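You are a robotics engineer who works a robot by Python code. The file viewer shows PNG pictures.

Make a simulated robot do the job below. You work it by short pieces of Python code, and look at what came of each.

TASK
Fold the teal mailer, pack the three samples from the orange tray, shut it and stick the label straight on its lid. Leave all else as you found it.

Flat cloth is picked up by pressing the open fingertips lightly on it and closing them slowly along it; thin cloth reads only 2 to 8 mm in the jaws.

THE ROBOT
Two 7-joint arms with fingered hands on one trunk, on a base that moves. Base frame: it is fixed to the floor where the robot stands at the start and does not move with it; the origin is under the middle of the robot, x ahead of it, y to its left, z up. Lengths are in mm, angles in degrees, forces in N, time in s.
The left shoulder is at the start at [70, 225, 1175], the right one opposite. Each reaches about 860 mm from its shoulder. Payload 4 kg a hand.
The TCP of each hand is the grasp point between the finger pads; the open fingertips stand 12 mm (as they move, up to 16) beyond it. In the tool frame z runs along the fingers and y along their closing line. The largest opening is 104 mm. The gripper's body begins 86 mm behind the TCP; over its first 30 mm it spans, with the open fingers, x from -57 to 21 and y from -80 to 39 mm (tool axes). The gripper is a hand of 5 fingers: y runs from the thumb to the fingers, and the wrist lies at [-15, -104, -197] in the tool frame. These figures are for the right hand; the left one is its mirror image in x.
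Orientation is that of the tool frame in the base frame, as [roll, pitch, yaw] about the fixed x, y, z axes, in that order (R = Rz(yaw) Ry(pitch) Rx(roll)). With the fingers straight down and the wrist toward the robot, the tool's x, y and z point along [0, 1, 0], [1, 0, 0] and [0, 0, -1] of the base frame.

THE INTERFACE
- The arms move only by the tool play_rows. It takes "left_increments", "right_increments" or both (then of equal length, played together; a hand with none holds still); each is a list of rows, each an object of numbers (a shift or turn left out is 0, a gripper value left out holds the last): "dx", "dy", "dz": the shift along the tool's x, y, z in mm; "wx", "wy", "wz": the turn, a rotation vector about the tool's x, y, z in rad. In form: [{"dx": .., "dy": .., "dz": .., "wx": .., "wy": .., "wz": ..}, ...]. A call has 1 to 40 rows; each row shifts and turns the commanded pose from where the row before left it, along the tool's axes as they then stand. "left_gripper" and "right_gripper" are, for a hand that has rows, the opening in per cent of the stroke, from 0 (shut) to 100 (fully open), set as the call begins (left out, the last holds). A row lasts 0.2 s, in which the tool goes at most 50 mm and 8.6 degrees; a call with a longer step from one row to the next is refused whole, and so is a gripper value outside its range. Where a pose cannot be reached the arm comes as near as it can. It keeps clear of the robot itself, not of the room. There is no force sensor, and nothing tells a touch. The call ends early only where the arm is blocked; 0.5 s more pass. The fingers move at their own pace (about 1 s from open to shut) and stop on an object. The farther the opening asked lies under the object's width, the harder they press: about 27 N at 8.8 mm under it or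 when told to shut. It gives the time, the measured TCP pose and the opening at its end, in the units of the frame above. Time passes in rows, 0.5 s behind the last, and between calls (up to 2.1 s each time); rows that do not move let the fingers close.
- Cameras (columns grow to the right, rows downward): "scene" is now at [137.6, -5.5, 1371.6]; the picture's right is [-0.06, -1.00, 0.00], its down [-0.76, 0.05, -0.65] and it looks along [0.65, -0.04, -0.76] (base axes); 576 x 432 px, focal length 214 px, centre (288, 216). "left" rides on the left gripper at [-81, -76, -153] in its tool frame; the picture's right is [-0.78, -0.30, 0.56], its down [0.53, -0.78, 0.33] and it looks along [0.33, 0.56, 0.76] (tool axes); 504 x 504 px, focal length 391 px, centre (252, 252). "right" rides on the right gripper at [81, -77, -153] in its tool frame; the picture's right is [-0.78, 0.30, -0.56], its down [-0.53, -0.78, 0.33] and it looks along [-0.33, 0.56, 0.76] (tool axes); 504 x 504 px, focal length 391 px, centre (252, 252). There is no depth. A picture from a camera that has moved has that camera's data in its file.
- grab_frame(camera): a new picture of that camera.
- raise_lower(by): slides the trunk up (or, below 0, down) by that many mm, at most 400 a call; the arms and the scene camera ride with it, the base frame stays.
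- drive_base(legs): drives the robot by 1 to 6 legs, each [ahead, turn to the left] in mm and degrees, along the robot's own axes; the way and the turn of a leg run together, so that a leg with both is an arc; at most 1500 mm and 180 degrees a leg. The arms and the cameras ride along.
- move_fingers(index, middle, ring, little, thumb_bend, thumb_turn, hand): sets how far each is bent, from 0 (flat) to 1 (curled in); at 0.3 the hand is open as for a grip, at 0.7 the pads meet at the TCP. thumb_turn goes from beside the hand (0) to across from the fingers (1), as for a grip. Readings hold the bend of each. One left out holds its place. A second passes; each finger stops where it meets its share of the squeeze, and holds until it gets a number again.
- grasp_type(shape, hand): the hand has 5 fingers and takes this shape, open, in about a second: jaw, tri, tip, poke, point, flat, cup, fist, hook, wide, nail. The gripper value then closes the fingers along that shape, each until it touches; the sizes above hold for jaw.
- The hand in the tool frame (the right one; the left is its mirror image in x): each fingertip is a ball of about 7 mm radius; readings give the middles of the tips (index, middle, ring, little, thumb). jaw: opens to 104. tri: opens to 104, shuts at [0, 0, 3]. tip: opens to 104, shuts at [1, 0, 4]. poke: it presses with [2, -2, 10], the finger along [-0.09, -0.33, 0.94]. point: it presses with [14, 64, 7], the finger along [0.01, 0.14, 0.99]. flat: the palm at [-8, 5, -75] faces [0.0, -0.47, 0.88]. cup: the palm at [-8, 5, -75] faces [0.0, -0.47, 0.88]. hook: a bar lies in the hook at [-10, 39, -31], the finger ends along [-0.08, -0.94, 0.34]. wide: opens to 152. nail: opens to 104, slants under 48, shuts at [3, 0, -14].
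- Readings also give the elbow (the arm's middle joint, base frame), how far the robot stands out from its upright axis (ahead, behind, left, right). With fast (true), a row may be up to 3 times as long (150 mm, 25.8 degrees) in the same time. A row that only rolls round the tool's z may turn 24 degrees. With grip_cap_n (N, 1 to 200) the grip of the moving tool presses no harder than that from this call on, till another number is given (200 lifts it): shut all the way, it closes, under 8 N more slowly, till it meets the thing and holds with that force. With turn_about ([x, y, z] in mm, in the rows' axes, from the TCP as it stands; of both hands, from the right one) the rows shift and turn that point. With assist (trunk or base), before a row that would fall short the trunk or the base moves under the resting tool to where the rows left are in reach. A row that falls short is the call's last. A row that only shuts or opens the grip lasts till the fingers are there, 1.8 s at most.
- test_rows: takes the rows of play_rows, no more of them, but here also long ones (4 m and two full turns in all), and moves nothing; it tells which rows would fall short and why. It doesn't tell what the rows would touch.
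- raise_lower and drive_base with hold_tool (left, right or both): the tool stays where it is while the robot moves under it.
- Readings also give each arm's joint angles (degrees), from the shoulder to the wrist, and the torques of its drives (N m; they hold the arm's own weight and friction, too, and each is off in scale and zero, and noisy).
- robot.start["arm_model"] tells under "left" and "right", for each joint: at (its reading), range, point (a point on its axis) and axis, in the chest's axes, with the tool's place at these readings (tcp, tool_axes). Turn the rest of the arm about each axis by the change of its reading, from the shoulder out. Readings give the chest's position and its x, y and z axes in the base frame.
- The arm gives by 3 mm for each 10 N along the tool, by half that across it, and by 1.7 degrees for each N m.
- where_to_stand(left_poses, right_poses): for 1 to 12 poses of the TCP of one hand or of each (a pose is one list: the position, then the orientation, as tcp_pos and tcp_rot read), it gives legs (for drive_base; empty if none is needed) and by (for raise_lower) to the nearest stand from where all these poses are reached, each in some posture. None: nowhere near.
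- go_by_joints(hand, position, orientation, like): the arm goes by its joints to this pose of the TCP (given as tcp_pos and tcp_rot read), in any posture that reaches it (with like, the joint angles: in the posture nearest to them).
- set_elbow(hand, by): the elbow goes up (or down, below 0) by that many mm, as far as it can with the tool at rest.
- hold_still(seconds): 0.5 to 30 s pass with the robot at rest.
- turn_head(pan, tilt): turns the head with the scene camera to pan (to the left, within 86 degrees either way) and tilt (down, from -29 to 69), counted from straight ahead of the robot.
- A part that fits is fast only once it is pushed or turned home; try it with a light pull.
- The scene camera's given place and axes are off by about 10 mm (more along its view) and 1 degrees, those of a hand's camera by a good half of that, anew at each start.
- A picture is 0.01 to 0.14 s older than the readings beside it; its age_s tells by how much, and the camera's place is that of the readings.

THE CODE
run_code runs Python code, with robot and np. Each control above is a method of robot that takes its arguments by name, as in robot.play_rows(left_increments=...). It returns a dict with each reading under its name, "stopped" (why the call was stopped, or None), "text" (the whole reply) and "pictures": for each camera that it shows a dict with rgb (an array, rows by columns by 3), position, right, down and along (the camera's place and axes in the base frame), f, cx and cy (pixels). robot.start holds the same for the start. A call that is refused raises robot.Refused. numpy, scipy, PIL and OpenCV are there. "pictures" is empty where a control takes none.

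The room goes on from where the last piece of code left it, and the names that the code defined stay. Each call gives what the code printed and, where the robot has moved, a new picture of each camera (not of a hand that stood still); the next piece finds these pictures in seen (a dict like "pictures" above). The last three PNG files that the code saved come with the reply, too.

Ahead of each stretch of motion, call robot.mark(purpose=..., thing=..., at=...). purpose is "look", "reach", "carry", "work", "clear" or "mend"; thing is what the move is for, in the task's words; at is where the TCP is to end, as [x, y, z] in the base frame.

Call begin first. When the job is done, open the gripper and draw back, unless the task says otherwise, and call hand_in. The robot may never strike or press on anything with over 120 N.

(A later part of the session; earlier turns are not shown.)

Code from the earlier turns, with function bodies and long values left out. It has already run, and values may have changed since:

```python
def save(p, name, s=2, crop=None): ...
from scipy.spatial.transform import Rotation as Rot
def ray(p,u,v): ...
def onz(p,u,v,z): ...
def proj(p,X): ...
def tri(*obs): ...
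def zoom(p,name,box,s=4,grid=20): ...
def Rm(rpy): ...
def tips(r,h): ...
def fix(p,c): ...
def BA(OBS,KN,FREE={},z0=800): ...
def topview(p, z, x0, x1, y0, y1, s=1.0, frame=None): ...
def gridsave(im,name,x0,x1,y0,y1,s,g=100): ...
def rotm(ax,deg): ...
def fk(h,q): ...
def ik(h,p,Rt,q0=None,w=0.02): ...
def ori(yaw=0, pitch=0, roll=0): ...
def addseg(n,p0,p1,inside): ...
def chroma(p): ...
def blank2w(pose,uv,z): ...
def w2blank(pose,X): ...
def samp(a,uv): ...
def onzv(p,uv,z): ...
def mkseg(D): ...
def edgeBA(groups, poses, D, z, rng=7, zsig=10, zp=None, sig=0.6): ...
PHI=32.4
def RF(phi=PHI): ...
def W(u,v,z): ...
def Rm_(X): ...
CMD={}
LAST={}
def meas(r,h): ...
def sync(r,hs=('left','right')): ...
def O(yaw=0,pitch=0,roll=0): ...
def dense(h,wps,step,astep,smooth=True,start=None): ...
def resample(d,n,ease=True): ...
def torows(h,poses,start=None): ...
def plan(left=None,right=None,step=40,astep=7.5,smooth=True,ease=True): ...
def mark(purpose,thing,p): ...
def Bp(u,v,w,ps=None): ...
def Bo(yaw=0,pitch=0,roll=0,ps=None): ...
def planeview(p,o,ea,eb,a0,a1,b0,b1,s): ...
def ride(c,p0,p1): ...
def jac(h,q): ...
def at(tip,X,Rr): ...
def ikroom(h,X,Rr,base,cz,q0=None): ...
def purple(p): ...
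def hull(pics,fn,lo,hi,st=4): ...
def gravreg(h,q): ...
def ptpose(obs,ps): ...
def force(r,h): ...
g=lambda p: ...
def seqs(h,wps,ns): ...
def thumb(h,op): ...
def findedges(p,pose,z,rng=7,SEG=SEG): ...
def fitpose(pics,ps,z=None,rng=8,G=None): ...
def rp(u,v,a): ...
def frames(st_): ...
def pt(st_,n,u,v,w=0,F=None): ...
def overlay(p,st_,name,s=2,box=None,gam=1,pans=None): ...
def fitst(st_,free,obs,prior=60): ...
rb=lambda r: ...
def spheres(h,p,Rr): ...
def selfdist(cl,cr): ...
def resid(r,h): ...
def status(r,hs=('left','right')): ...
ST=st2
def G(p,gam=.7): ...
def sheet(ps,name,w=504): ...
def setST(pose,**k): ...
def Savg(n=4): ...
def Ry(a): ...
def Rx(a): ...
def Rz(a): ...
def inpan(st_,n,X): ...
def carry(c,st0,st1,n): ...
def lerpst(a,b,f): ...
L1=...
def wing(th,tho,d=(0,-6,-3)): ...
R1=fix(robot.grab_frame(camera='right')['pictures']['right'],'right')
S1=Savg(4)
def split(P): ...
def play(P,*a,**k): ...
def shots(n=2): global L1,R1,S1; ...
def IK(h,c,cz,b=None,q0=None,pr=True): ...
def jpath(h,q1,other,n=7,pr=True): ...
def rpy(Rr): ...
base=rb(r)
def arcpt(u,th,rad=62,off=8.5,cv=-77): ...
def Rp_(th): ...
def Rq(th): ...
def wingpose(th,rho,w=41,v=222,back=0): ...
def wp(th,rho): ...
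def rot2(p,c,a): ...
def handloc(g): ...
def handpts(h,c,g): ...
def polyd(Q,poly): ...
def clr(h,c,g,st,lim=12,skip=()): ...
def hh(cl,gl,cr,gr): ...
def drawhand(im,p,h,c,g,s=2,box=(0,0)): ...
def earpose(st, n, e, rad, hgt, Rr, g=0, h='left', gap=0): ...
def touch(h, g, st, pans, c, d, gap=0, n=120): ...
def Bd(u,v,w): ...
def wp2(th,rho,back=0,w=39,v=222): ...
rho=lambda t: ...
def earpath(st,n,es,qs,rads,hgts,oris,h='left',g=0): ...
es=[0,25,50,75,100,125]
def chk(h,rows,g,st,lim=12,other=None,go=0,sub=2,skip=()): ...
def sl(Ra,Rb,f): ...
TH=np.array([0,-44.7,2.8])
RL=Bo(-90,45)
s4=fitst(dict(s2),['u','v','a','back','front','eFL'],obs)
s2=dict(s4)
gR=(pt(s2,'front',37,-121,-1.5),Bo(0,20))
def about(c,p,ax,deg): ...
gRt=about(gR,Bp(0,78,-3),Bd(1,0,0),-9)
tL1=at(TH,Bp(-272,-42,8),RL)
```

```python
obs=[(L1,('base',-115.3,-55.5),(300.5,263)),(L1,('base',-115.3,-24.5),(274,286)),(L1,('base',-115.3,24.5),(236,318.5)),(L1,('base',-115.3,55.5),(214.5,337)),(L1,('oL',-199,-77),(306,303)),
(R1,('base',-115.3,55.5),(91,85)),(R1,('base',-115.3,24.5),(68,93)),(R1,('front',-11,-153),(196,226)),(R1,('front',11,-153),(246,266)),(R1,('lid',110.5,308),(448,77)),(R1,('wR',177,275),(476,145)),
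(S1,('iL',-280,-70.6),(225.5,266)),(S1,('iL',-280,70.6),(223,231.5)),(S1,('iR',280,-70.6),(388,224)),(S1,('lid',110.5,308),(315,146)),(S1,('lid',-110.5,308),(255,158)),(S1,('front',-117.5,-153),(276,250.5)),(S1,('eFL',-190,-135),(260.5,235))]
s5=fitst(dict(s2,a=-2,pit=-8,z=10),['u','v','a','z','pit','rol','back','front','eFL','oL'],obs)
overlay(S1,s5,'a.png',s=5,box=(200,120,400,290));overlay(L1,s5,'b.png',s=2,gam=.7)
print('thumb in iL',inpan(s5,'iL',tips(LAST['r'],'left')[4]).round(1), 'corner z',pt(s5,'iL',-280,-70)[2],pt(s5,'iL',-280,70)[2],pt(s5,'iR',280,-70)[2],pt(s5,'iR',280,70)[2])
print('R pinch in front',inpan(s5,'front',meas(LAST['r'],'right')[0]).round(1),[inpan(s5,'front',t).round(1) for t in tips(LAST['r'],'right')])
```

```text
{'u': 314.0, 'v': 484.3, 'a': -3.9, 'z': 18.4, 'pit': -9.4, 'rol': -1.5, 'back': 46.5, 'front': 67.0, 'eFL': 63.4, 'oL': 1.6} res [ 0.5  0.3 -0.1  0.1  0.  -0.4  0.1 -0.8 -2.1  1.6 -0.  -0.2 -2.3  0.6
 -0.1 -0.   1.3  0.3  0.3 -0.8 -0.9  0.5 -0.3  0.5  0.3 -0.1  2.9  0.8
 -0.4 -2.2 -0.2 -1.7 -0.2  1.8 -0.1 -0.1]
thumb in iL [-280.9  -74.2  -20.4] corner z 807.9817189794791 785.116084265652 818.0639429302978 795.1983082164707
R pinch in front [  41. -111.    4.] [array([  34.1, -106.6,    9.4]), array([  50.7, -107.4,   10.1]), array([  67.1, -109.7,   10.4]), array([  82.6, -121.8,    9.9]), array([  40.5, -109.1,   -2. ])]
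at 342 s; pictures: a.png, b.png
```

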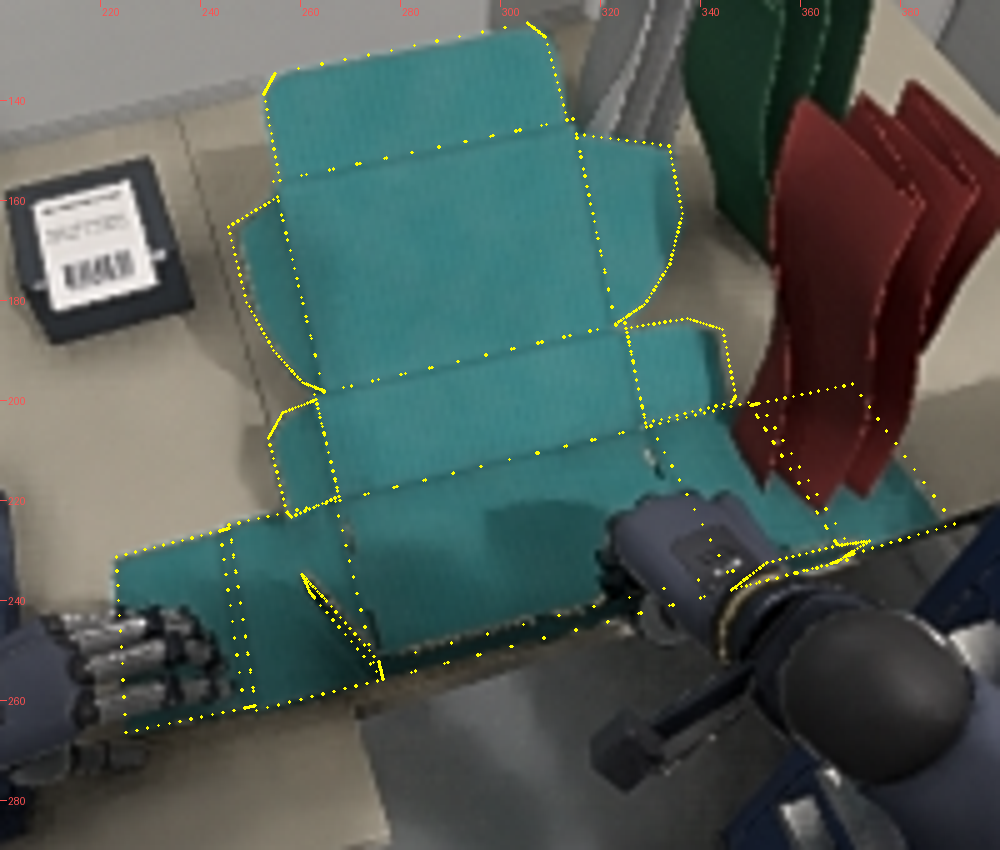

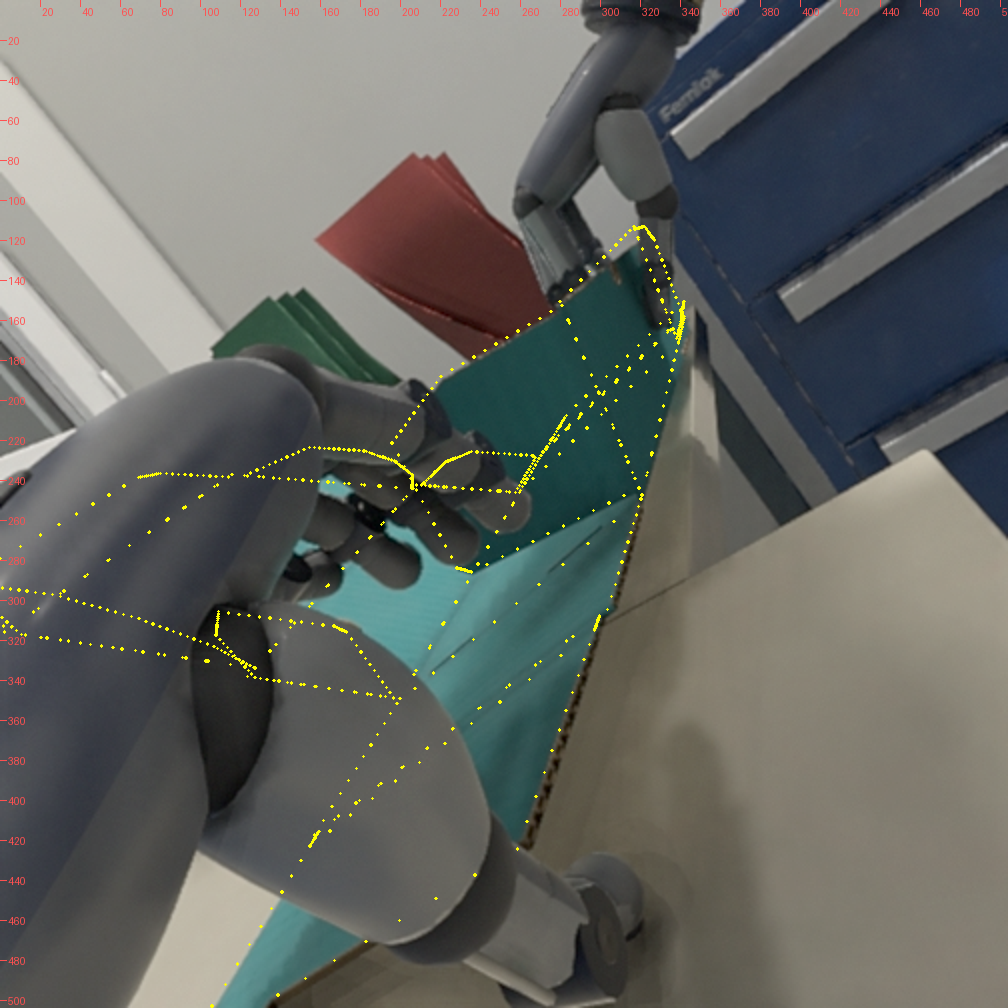

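```python
s6=dict(s5,z=0,pit=0,rol=0,oL=0,back=50,front=70)
d=Rm_(pt(s5,'base',0,77)-pt(s6,'base',0,77)); s6['u']+=d[0]; s6['v']+=d[1]
pose=np.array([*W(s6['u'],s6['v'],0)[:2],s6['a']+PHI])
cR=carry(CMD['right'],s5,s6,'front'); print(Rm_(cR[0]).round(1),Rm_(CMD['right'][0]).round(1))
RL=Bo(-87,45)
def thw(X,z): X=X.copy();X[2]=z;return X
u1=at(TH,thw(pt(s5,'iL',-279,-48),791.5),RL); u2=at(TH,thw(pt(s5,'iL',-266,-38),794),RL)
arc=[at(TH,pt(dict(s6,oL=a),'iL',-262,-36,-10.5),Bo(-87,p)) for a,p in ((14,45),(24,44),(35,41),(46,36))]
PL_=seqs('left',[[u1,u2],arc],[3,5]); PR_=[CMD['right']]*3+seqs('right',[cR,cR],[3,2])
for c,a in zip(PL_[3:],(8,18,29,40,46)): print(clr('left',c,70,dict(s6,oL=a)),Rm_(c[0]+c[1]@[15,-104,-197]).round())
t=play({'left':PL_,'right':PR_},test=True); assert 'short' not in t['text']
mark('work','left side panel of the teal mailer',PL_[-1][0])
r=play({'left':PL_,'right':PR_})
shots(); sx=dict(s6,oL=46)
overlay(S1,sx,'a.png',s=5,box=(200,120,400,290));overlay(L1,sx,'b.png',s=2,gam=.7)
```

```text
[348.8 394.8 815. ] [348.3 400.9 847.8]
{'iL': (-5, 'thT')} [-132.  483.  903.]
{'iL': (-6, 'thT')} [-124.  483.  928.]
{'iL': (-8, 'th2')} [-110.  482.  957.]
{'iL': (-8, 'th2')} [-90. 481. 988.]
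{'iL': (-4, 'th2')} [ -80.  480. 1002.]
8 rows: every row is in reach
left fingertips at the last pose, as now bent (base frame): [[468.0, 113.0, 924.0], [482.0, 122.0, 924.0], [496.0, 132.0, 928.0], [505.0, 144.0, 940.0], [435.0, 182.0, 873.0]]
right fingertips at the last pose, as now bent (base frame): [[523.0, -74.0, 812.0], [531.0, -88.0, 813.0], [539.0, -103.0, 815.0], [543.0, -119.0, 827.0], [516.0, -86.0, 811.0]]
t 344.7 stopped None chest z 1276.9 tilt [-0.0012  0.0001]
  left room [117.7 463.7 901.8] err [-2.3  1.5 -1.9] aerr [ 0.   0.3 -0.1] F [-4.4 -0.3  1.5] open 70.9 elbow [-302  275 1070] q [26, 47, -55, 101, 124, -41, -86]
  right room [348.  395.9 821. ] err [-0.8  1.1  6. ] aerr [0.4 0.1 0. ] F [-0.5  0.7  7.5] open 0.1 elbow [ 496  -48 1006] q [-30, 26, -18, 125, -14, -37, 34]
at 345 s; pictures: scene, right, left, a.png, b.png
```

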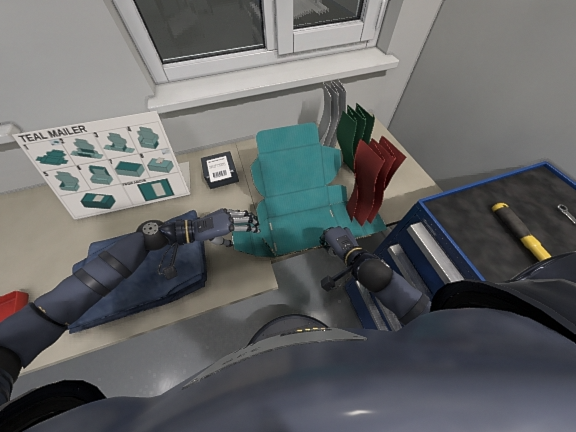

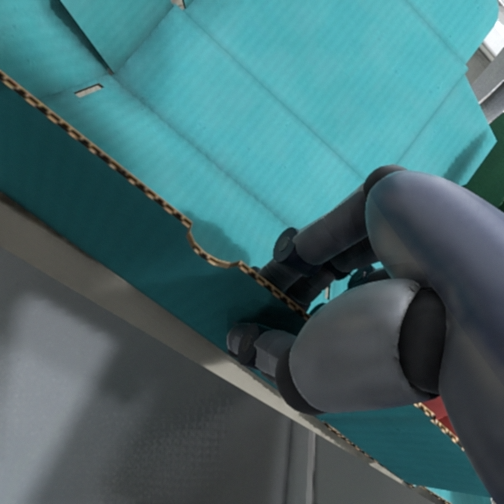

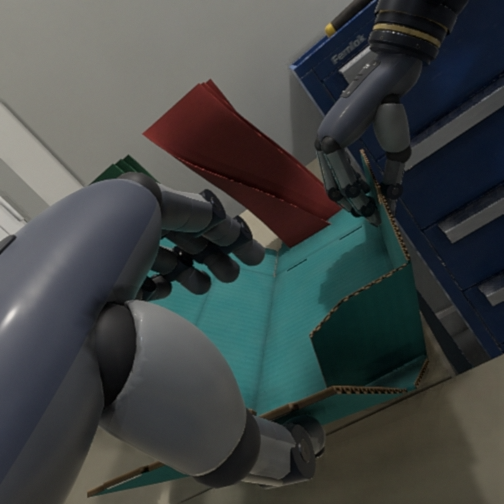

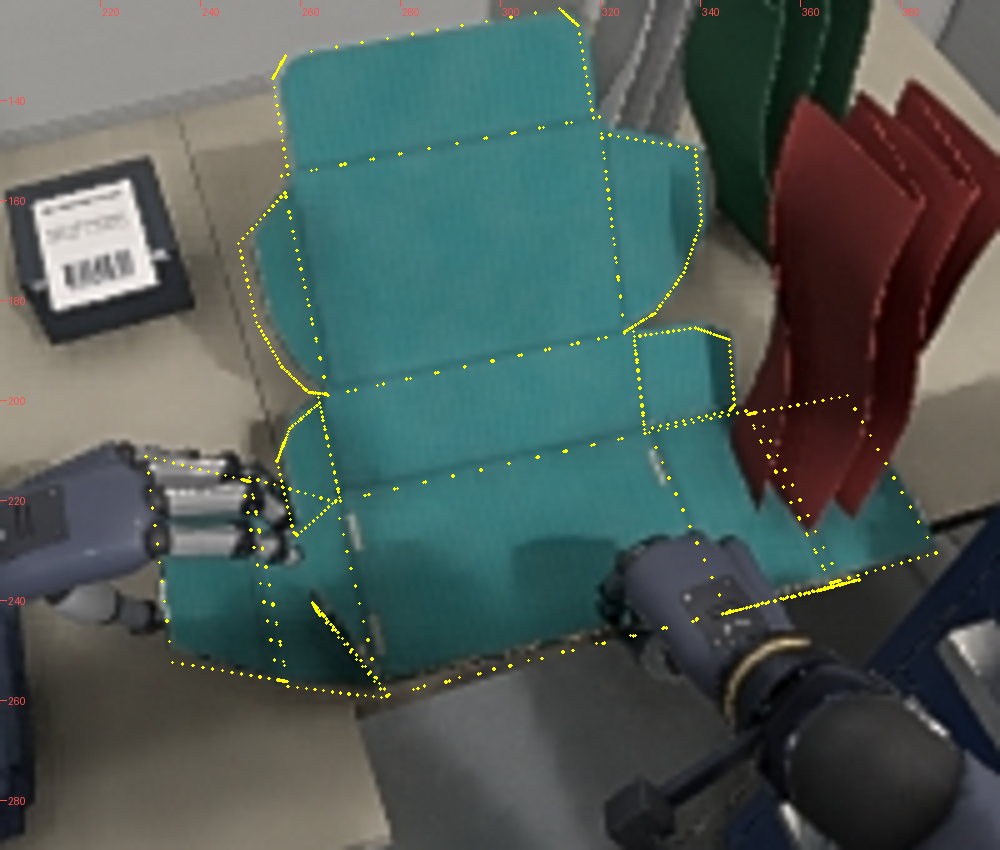

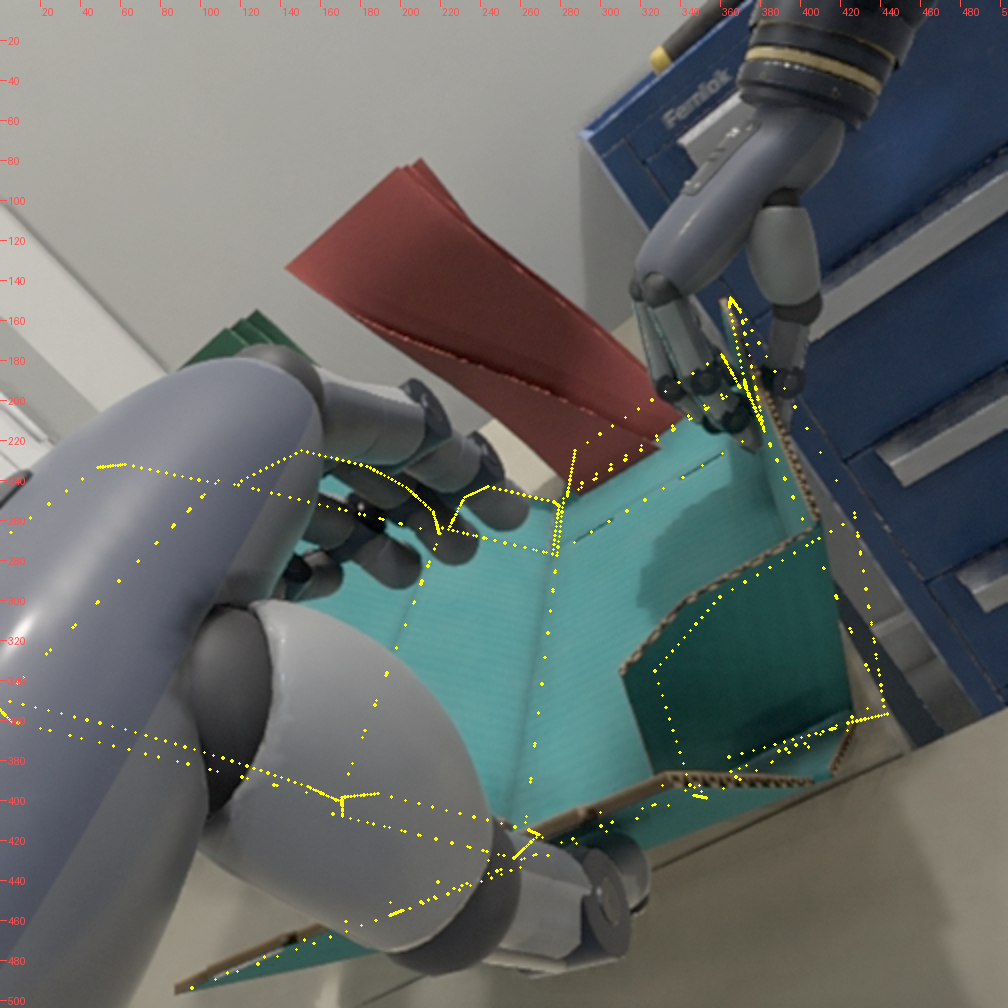

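```python
s6.update(a=-5.2,u=s6['u']+.5,v=s6['v']+1.5)
pose=np.array([*W(s6['u'],s6['v'],0)[:2],s6['a']+PHI])
arc=[at(TH,pt(dict(s6,oL=a),'iL',-258,-36,-10.5),Bo(-86,p)) for a,p in ((60,30),(75,23),(90,16),(108,8))]
for c,a in zip(arc,(60,75,90,108)): print(clr('left',c,70,dict(s6,oL=a)),hh(c,70,CMD['right'],0),Rm_(c[0]+c[1]@[15,-104,-197]).round())
PL_=seqs('left',[arc,arc[-1]],[7,3])
t=play({'left':PL_},test=True); assert 'short' not in t['text']
mark('work','left side panel of the teal mailer',PL_[-1][0])
r=play({'left':PL_}); status(r,['right'])
shots(); sx=dict(s6,oL=105,eFL=105,eBL=105)
overlay(S1,sx,'a.png',s=5,box=(200,120,400,290));overlay(L1,sx,'b.png',s=2,gam=.7);overlay(R1,sx,'c.png',s=2,gam=.7)
```

```text
{'iL': (-2, 'th2')} (146, 'idxT', 'idx0') [ -38.  485. 1038.]
{'iL': (0, 'thT')} (115, 'idxT', 'idx0') [  13.  482. 1071.]
{'iL': (0, 'thT')} (81, 'idxT', 'idx0') [  68.  478. 1094.]
{'iL': (0, 'thT')} (43, 'idxT', 'idx0') [ 137.  474. 1104.]
10 rows: every row is in reach
left fingertips at the last pose, as now bent (base frame): [[544.0, -20.0, 924.0], [559.0, -11.0, 924.0], [574.0, -3.0, 928.0], [586.0, 5.0, 942.0], [503.0, 58.0, 914.0]]
t 347.2 stopped None chest z 1276.7 tilt [-0.0011  0.0002]
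  left room [265.7 456.  920.9] err [-1.  -0.  -2.6] aerr [ 0.4 -0.   0.3] F [-2.9  0.8  2. ] open 72.2 elbow [-166  413 1106] q [56, 23, -82, 102, 68, -47, -13]
t 347.2 stopped None chest z 1276.7 tilt [-0.0011  0.0002]
  right room [347.8 396.  820.5] err [-1.   1.2  5.5] aerr [ 0.2  0.2 -0.2] F [-1.3  2.5  5.3] open 0.1 elbow [ 496  -48 1006] q [-30, 26, -18, 125, -14, -37, 34]
at 347 s; pictures: scene, left, a.png, b.png, c.png
```

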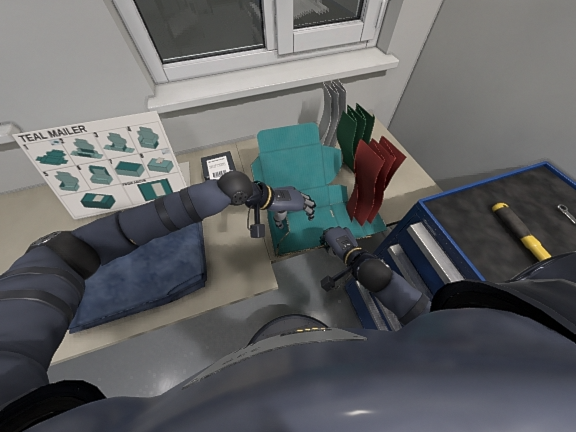

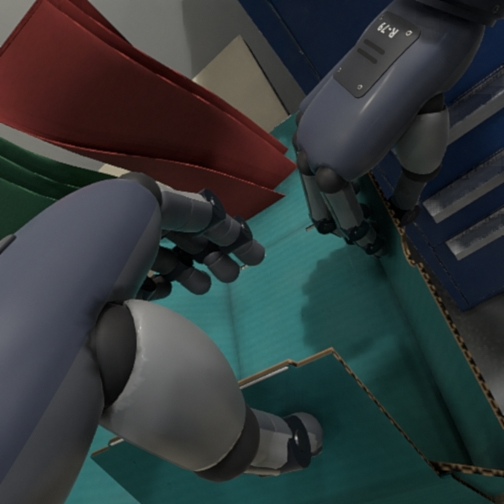

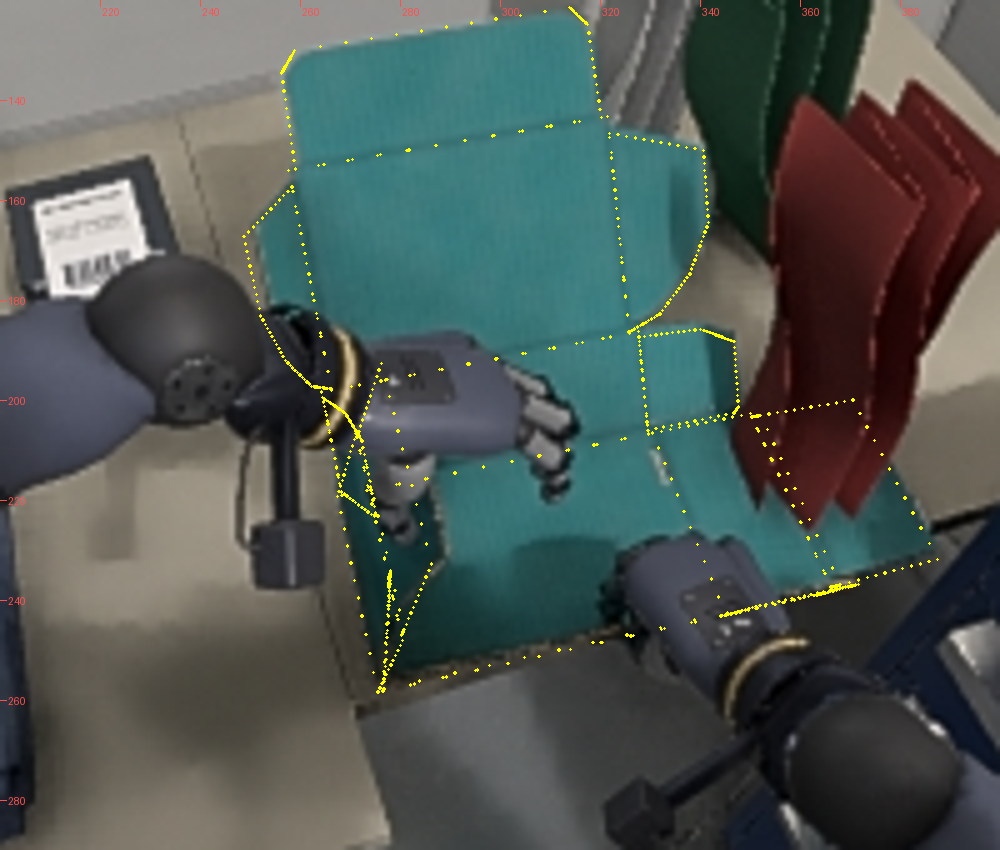

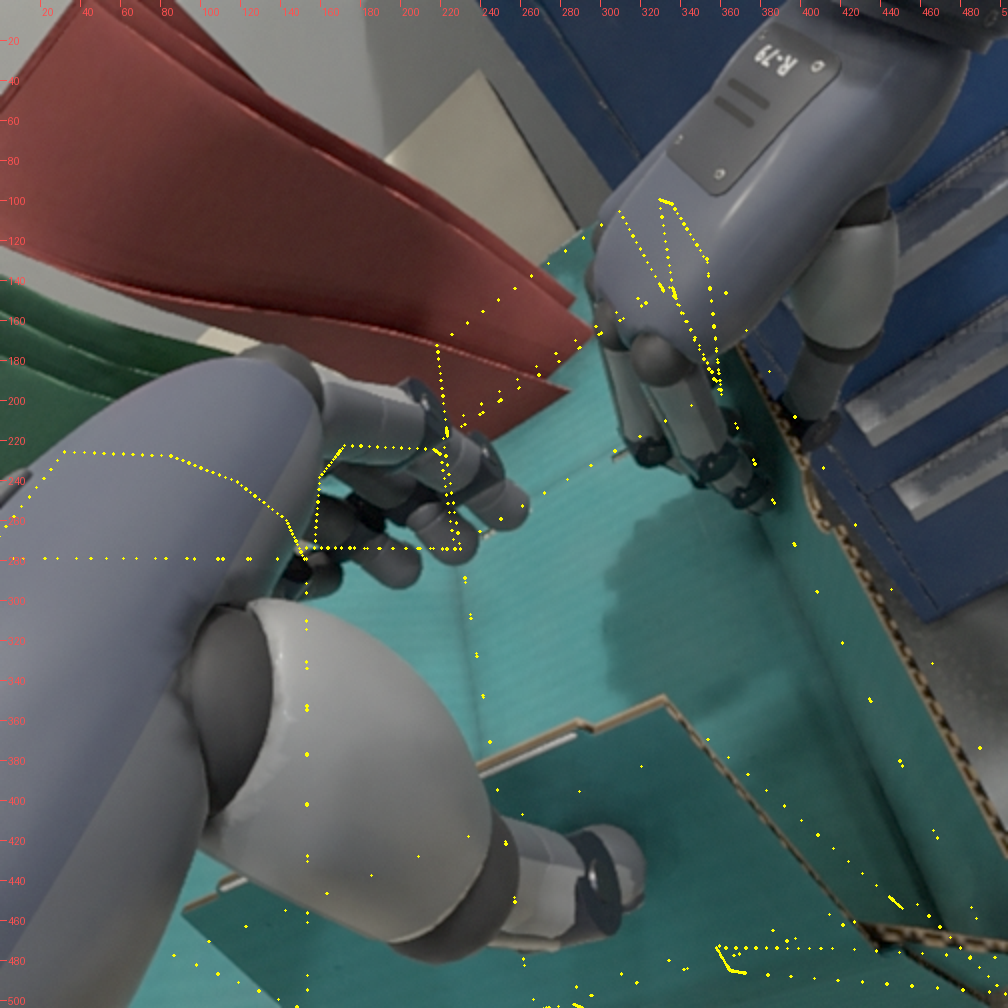

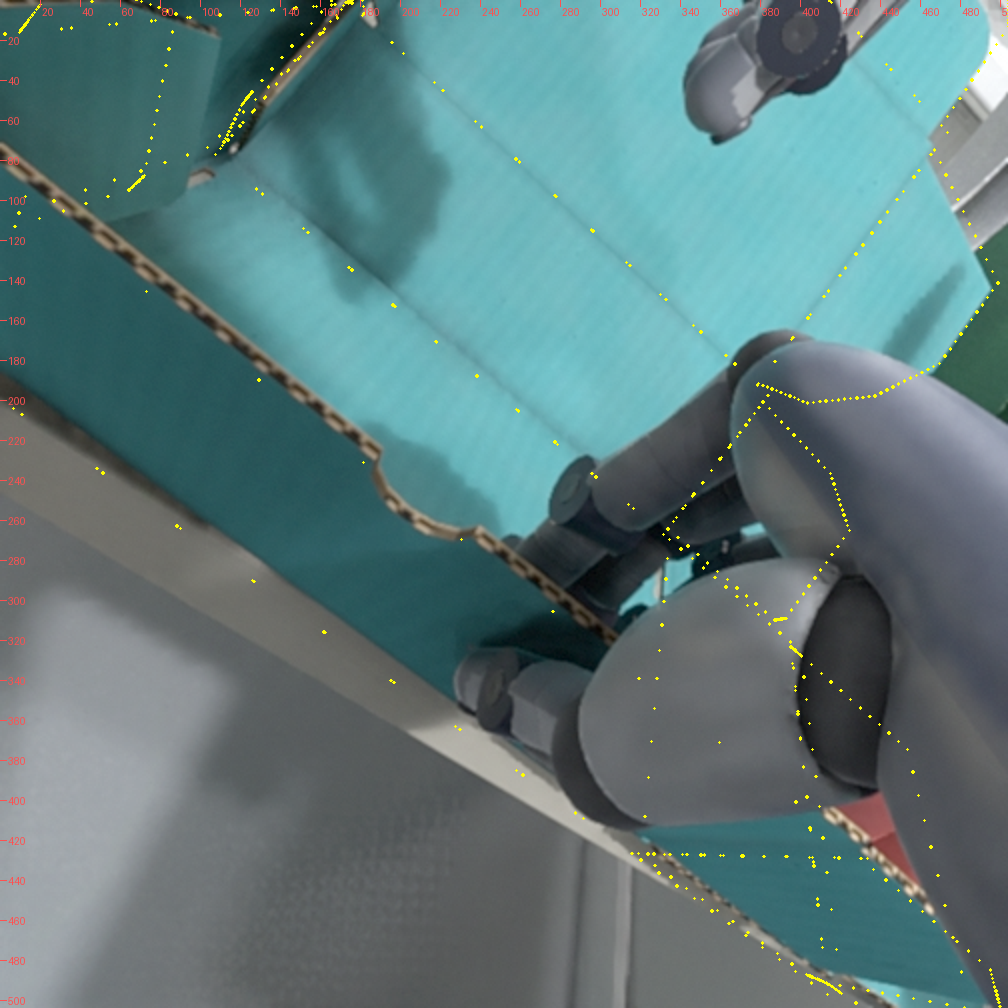

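```python
s6.update(oL=50,eFL=64,eBL=62,back=50,wL=62)
q=dict(s6,u=152,v=467,a=-9-0,front=84)
s7=q; pose7=np.array([*W(s7['u'],s7['v'],0)[:2],s7['a']+PHI])
cRm=meas(LAST['r'],'right')
c1=carry(cRm,s6,dict(lerpst(s6,s7,.12),pit=-2.5,z=3.5),'front'); c2=carry(cRm,s6,dict(lerpst(s6,s7,.88),pit=-2.5,z=3.5),'front'); c3=carry(cRm,s6,s7,'front')
bk=[at(TH,pt(dict(s6,oL=a),'iL',u_,-36,-10.5),Bo(-86,p)) for a,u_,p in ((90,-258,14),(72,-262,18),(60,-280,18))]
up=(Bp(-165,-28,200),Bo(-80,16))
hov=(Bp(-48,8,135,pose7),Bo(-52,8,0,pose7)); prs=(Bp(-45,5,2,pose7),Bo(-45,8,0,pose7))
PL_=seqs('left',[bk+[up],hov],[6,8]); PR_=[CMD['right']]*5+seqs('right',[[c1,c2,c3]],[9])
for i,(a,b) in enumerate(zip(PL_,PR_)):
    f=np.clip((Rm_(cRm[0])[0]-Rm_(b[0])[0])/(Rm_(cRm[0])[0]-Rm_(c3[0])[0]),0,1); st=lerpst(s6,s7,f)
    print(i,Rm_(a[0]).round(),Rm_(b[0]).round(),clr('left',a,70 if i<7 else 30,st),hh(a,70 if i<7 else 30,b,0),'Rwrist',Rm_(b[0]+b[1]@[-15,-104,-197]).round())
t=play({'left':PL_,'right':PR_},test=True)
print(clr('left',prs,0,s7),clr('left',prs,0,dict(s7,back=90)),hh(prs,0,c3,0))
```

```text
0 [251. 457. 926.] [349. 395. 815.] {} (55, 'idxT', 'idx0') Rwrist [376. 238. 971.]
1 [216. 461. 931.] [349. 395. 815.] {} (86, 'idxT', 'idx0') Rwrist [376. 238. 971.]
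2 [180. 464. 929.] [349. 395. 815.] {} (117, 'idxT', 'idx0') Rwrist [376. 238. 971.]
3 [147. 467. 932.] [349. 395. 815.] {} (149, 'idx2', 'idx0') Rwrist [376. 238. 971.]
4 [146. 470. 965.] [349. 395. 815.] {} (162, 'idxT', 'idx0') Rwrist [376. 238. 971.]
5 [148. 472. 981.] [340. 395. 820.] {} (159, 'idxT', 'idx0') Rwrist [367. 243. 981.]
6 [145. 473. 977.] [321. 396. 828.] {} (139, 'idxT', 'idx0') Rwrist [348. 251. 996.]
7 [139. 474. 967.] [299. 395. 828.] {} (135, 'idx2', 'idx0') Rwrist [ 325.  255. 1000.]
8 [133. 476. 958.] [277. 393. 828.] {} (119, 'idx2', 'idx0') Rwrist [ 303.  259. 1005.]
9 [127. 477. 948.] [255. 392. 828.] {} (105, 'idx2', 'idx0') Rwrist [ 280.  263. 1009.]
10 [121. 479. 939.] [233. 391. 828.] {} (92, 'idx2', 'idx0') Rwrist [ 258.  268. 1013.]
11 [115. 480. 930.] [211. 389. 828.] {} (80, 'idx2', 'idx0') Rwrist [ 236.  272. 1016.]
12 [109. 482. 920.] [190. 387. 824.] {} (68, 'cam', 'cam') Rwrist [ 214.  271. 1014.]
13 [106. 482. 916.] [181. 386. 821.] {} (64, 'cam', 'cam') Rwrist [ 204.  268. 1010.]
14 rows: every row is in reach
left fingertips at the last pose, as now bent (base frame): [[498.0, 144.0, 917.0], [506.0, 159.0, 917.0], [515.0, 174.0, 921.0], [522.0, 186.0, 935.0], [426.0, 192.0, 906.0]]
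right fingertips at the last pose, as now bent (base frame): [[425.0, 63.0, 818.0], [432.0, 48.0, 818.0], [440.0, 32.0, 821.0], [446.0, 18.0, 832.0], [418.0, 52.0, 819.0]]
{'base': (-8, 'thT'), 'table': (-8, 'thT')} {'base': (-8, 'thT'), 'back': (12, 'lit1'), 'table': (-8, 'thT')} (28, 'cam', 'cam')
at 347 s; pictures: scene
```

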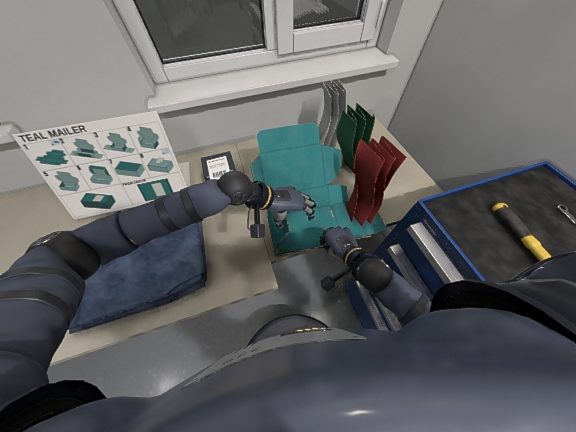

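```python
mark('clear','left side panel of the teal mailer',PL_[4][0])
r=play({'left':PL_[:5]},quiet=True)
mark('carry','teal mailer, to where the right hand has room',c3[0])
r=play({'left':PL_[5:],'right':PR_[5:]},lg=0)
shots()
overlay(S1,s7,'a.png',s=5,box=(170,120,370,290));overlay(L1,s7,'b.png',s=2,gam=.7);overlay(R1,s7,'c.png',s=2,gam=.7)
```

```text
t 351.6 stopped None chest z 1277.5 tilt [-0.0001 -0.0001]
  left room [105.1 481.1 915.7] err [-0.7 -1.4 -0.3] aerr [-0.1  0.  -0.1] F [-1.6 -0.6  1.6] open 0.0 elbow [-308  320 1122] q [43, 51, -72, 122, 45, -44, 16]
  right room [182.5 385.6 822.7] err [ 1.6 -0.3  1.3] aerr [ 0.2  0.1 -0.2] F [1.1 1.8 3. ] open 0.1 elbow [405  40 955] q [-12, 10, -46, 120, -28, -72, 44]
at 352 s; pictures: scene, right, left, a.png, b.png, c.png
```

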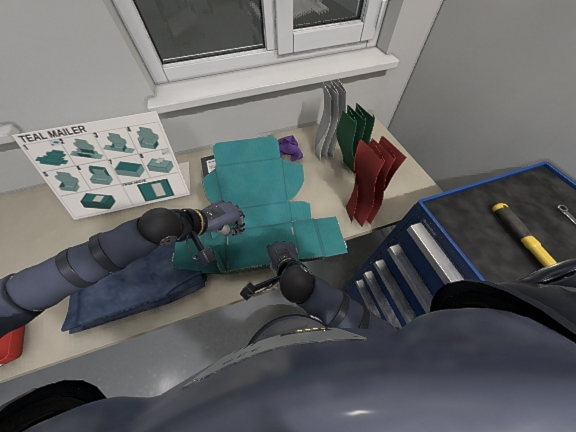

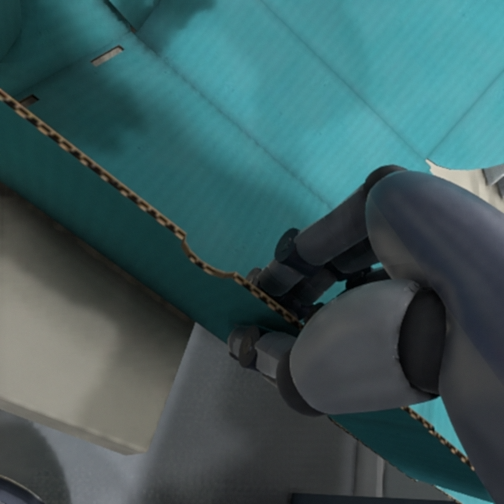

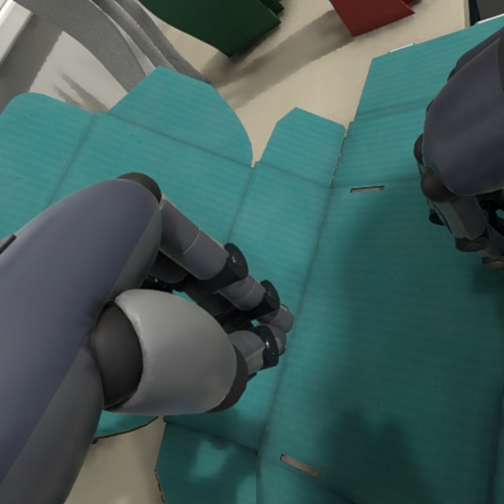

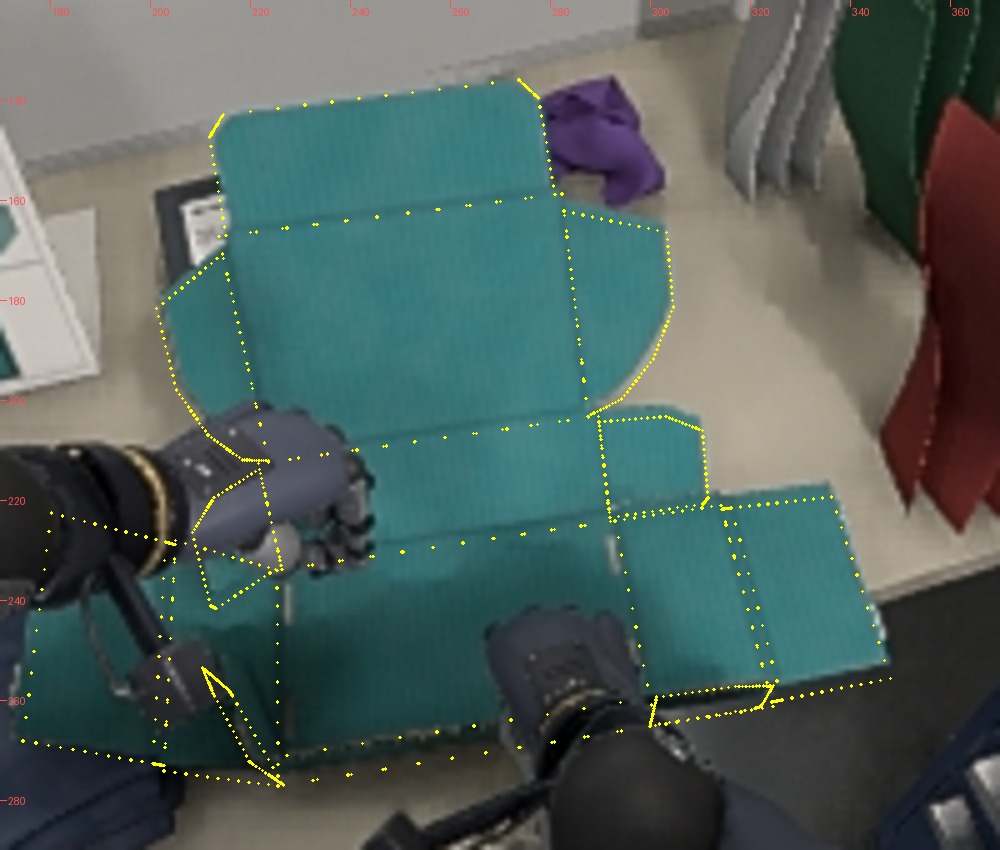

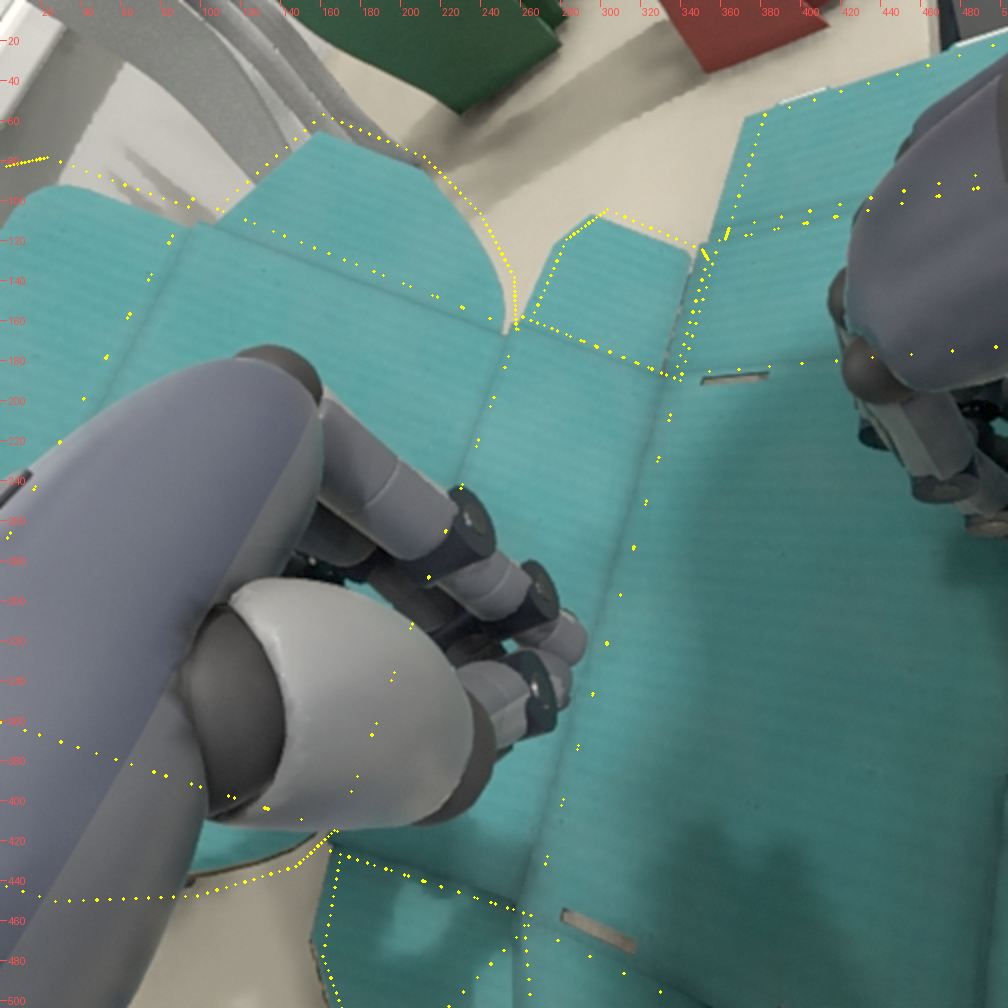

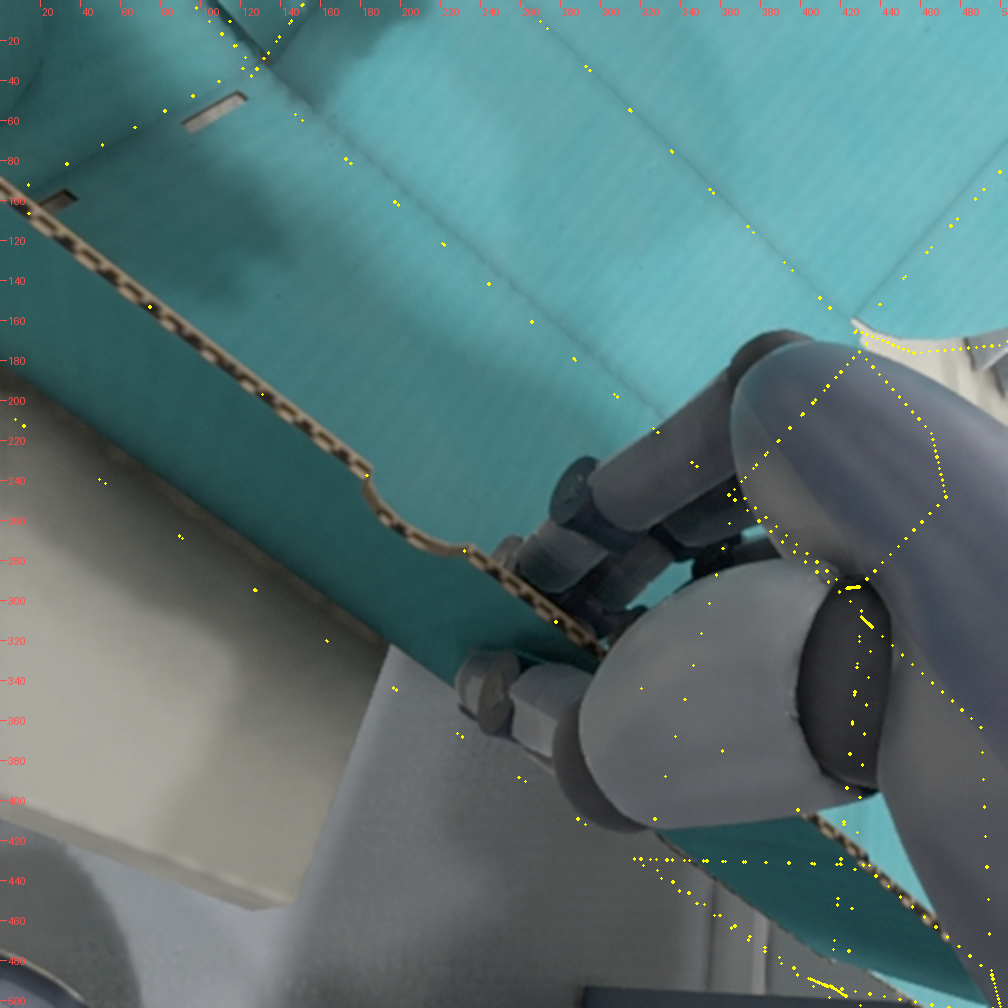

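```python
obs=[(L1,('base',115.3,55.5),(351,190)),(L1,('base',115.3,24.5),(384,187.5)),(L1,('base',-115.3,55.5),(281,457)),(L1,('base',-115.3,24.5),(318,473)),(L1,('iR',280,70.6),(372,58)),(L1,('wR',177,275),(159,65)),(L1,('lid',110.5,156),(252,166)),(L1,('eBR',190,135),(296,107)),
(R1,('base',-115.3,55.5),(121,47)),(R1,('base',-115.3,24.5),(92,64)),(R1,('base',-115.3,-24.5),(36,97)),(R1,('front',-11,-153),(185,235)),(R1,('front',11,-153),(237,273)),(R1,('lid',110.5,156),(427,159)),
(S1,('iR',280,-70.6),(347.5,252)),(S1,('iR',280,70.6),(336,216.5)),(S1,('lid',110.5,308),(282,159.5)),(S1,('lid',-110.5,308),(214,167)),(S1,('iL',-280,-70.6),(172.5,267)),(S1,('wL',-177,275),(202.5,180))]
s8=fitst(dict(s7),['u','v','a','back','front','oL','wL','wR'],obs)
pose=np.array([*W(s8['u'],s8['v'],0)[:2],s8['a']+PHI]); ST.update(s8)
# red cloth
print([Rm_(onz(S1,*p,779)).round() for p in [(352,222),(361,227),(346,207)]],[Rm_(onz(L1,*p,779)).round() for p in [(353,36),(414,14),(230,57)]])
print(base, LAST['r']['robot x, y, heading'])
sq=dict(s8,front=70)
Fr=earpath(sq,'eFR',es,[70,72,74,74,72,70],[48,48,48,48,46,44],[52,46,40,36,34,32],[Bo(y,p) for y,p in zip([15,20,26,34,44,52],[30,30,28,26,24,22])],h='right')
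prs=(Bp(-45,5,1),Bo(-45,8))
for e,(c,s) in zip(es,Fr):
    print(e,inpan(s,'base',c[0]).round(),clr('right',c,0,s),hh(prs,0,c,0)); IK('right',c,1277,q0=[-12,10,-46,120,-28,-60,44])
sq=dict(sq,eFR=64)
Br=earpath(sq,'eBR',es,[50,58,66,66,60,54],[56,54,52,52,54,58],[58,44,34,28,26,22],[Bo(y,p) for y,p in zip([62,60,58,58,60,64],[28,28,28,28,28,28])],h='right')
for e,(c,s) in zip(es,Br):
    print(e,inpan(s,'base',c[0]).round(),clr('right',c,0,s),hh(prs,0,c,0)); IK('right',c,1277,q0=[-12,10,-46,120,-28,-60,44])
```

```text
{'u': 154.9, 'v': 476.7, 'a': -9.1, 'back': 48.2, 'front': 78.5, 'oL': 42.6, 'wL': 61.9, 'wR': -1.8} res [ 0.5  0.   0.5 -0.1 -2.1  1.3 -2.9  2.7  2.1  1.1 -2.4  0.1 -0.9 -0.1
 -0.5 -0.2 -0.2  0.3 -0.  -0.1 -0.8 -0.5  3.2  0.3  0.2  0.6  1.   1.9
  0.1  0.9  0.   0.6  0.3 -2.9  0.9 -2.2 -0.1 -0.1 -0.1 -1.8]
[array([489., 466., 779.]), array([510., 437., 779.]), array([498., 532., 779.])] [array([501., 532., 779.]), array([490., 463., 779.]), array([594., 749., 779.])]
(np.float64(139.2154378495943), np.float64(46.551389499624435), 26.9) [113.9, -92.6, 26.9]
0 [ 166. -133.   35.] {'eFR': (0, 'mid1')} (182, 'cam', 'idx0')
right [-25, 44, -53, 122, -72, -49, 94] e 0.0 elbow [ 578  -19 1047] wrist [332 133 935]
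25 [ 178. -107.   39.] {'eFR': (0, 'idx1')} (194, 'cam', 'idx0')
right [-27, 46, -44, 122, -67, -38, 91] e 0.0 elbow [ 586  -23 1056] wrist [364 160 938]
50 [178. -77.  42.] {'eFR': (0, 'idx1')} (181, 'idx0', 'idx1')
right [-32, 37, -26, 122, -37, -20, 56] e 0.0 elbow [ 547  -50 1038] wrist [387 200 948]
75 [163. -51.  45.] {'eFR': (0, 'idx1')} (156, 'idx0', 'idx1')
right [-17, 46, -36, 120, -23, -21, 52] e 0.0 elbow [ 591   16 1044] wrist [397 243 957]
100 [137. -40.  48.] {'eFR': (0, 'idx1')} (125, 'idx0', 'idx1')
right [-1, 51, -51, 118, -10, -20, 45] e 0.0 elbow [ 616   80 1057] wrist [397 280 967]
125 [109. -43.  46.] {'eFR': (0, 'idx2')} (98, 'idx0', 'idx1')
right [12, 51, -63, 117, 1, -20, 38] e 0.0 elbow [ 621  125 1064] wrist [383 302 971]
0 [173. 134.  28.] {'eBR': (0, 'th1'), 'wR': (-3, 'mid0')} (185, 'idx1', 'idx1')
right [13, 12, 1, 74, 75, -64, -80] e 0.0 elbow [447 179 967] wrist [504 482 934]
25 [181. 107.  33.] {'eBR': (0, 'idx1'), 'wR': (10, 'mid1')} (179, 'idx1', 'idx2')
right [6, 14, 1, 83, 75, -62, -76] e 0.0 elbow [455 142 961] wrist [503 448 940]
50 [178.  75.  38.] {'eBR': (0, 'idx1')} (166, 'idx1', 'idx2')
right [0, 16, -1, 91, 75, -58, -72] e 0.0 elbow [462 104 960] wrist [492 413 944]
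75 [165.  51.  42.] {'eBR': (0, 'idx1')} (148, 'idx1', 'idx2')
right [-4, 18, -4, 97, 75, -54, -69] e 0.0 elbow [469  80 962] wrist [475 391 948]
100 [138.  39.  52.] {'eBR': (0, 'idx1')} (121, 'idx0', 'idx2')
right [-4, 20, -9, 100, 74, -51, -64] e 0.1 elbow [480  80 966] wrist [450 389 958]
125 [104.  41.  54.] {'eBR': (0, 'mid2')} (88, 'idx0', 'idx2')
right [-1, 19, -14, 99, 73, -51, -64] e 0.1 elbow [474 100 963] wrist [423 406 960]
at 352 s; pictures: none, as the robot has not moved
```

```python
mark('reach','right ears of the teal mailer (trunk up, to clear the cabinet)',CMD['right'][0])
r=robot.raise_lower(by=80,hold_tool='both'); print(r['text'][:200]); 
kl,kr=CMD['left'],CMD['right']; sync(r); print(Rm_(CMD['left'][0]-kl[0]).round(1),Rm_(CMD['right'][0]-kr[0]).round(1))
prs=(Bp(-45,3,0),Bo(-45,8))
mark('reach','base of the teal mailer, to hold it',prs[0])
mid=(Bp(-45,3,22),Bo(-45,8))
r=play({'left':seqs('left',[mid,prs],[4,2])}); status(r,['right'])
```

```text
time_s: 353.6
left_tcp_pos: [461.9, 169.6, 915.6]
left_tcp_rot: [172.1, 0.1, 61.3]
left_opening: 0.0
left_shape: jaw
left_bend: [0.69, 0.71, 0.71, 0.71, 0.73, 1.0]
left_fingertips: [[-6.7, 4.7, 5.2], 
[-1.5 -1.5 -0.4] [1.5 0.  1.1]
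t 355.5 stopped None chest z 1356.7 tilt [-0.0024 -0.0011]
  left room [115.6 486.1 792.3] err [ 4.6 -0.6 11.3] aerr [ 0.6 -1.2 -0.2] F [-1.4 -1.  21.2] open 0.0 elbow [-241  279 1107] q [25, 35, -72, 89, 24, -22, 18]
t 355.5 stopped None chest z 1356.7 tilt [-0.0024 -0.0011]
  right room [180.8 383.8 822.1] err [-1.7 -2.1 -0.4] aerr [ 0.3 -0.1 -0. ] F [-1.3  4.1  0.9] open 0.1 elbow [ 411   33 1036] q [-13, 10, -46, 105, -31, -58, 52]
at 355 s; pictures: scene, left
```

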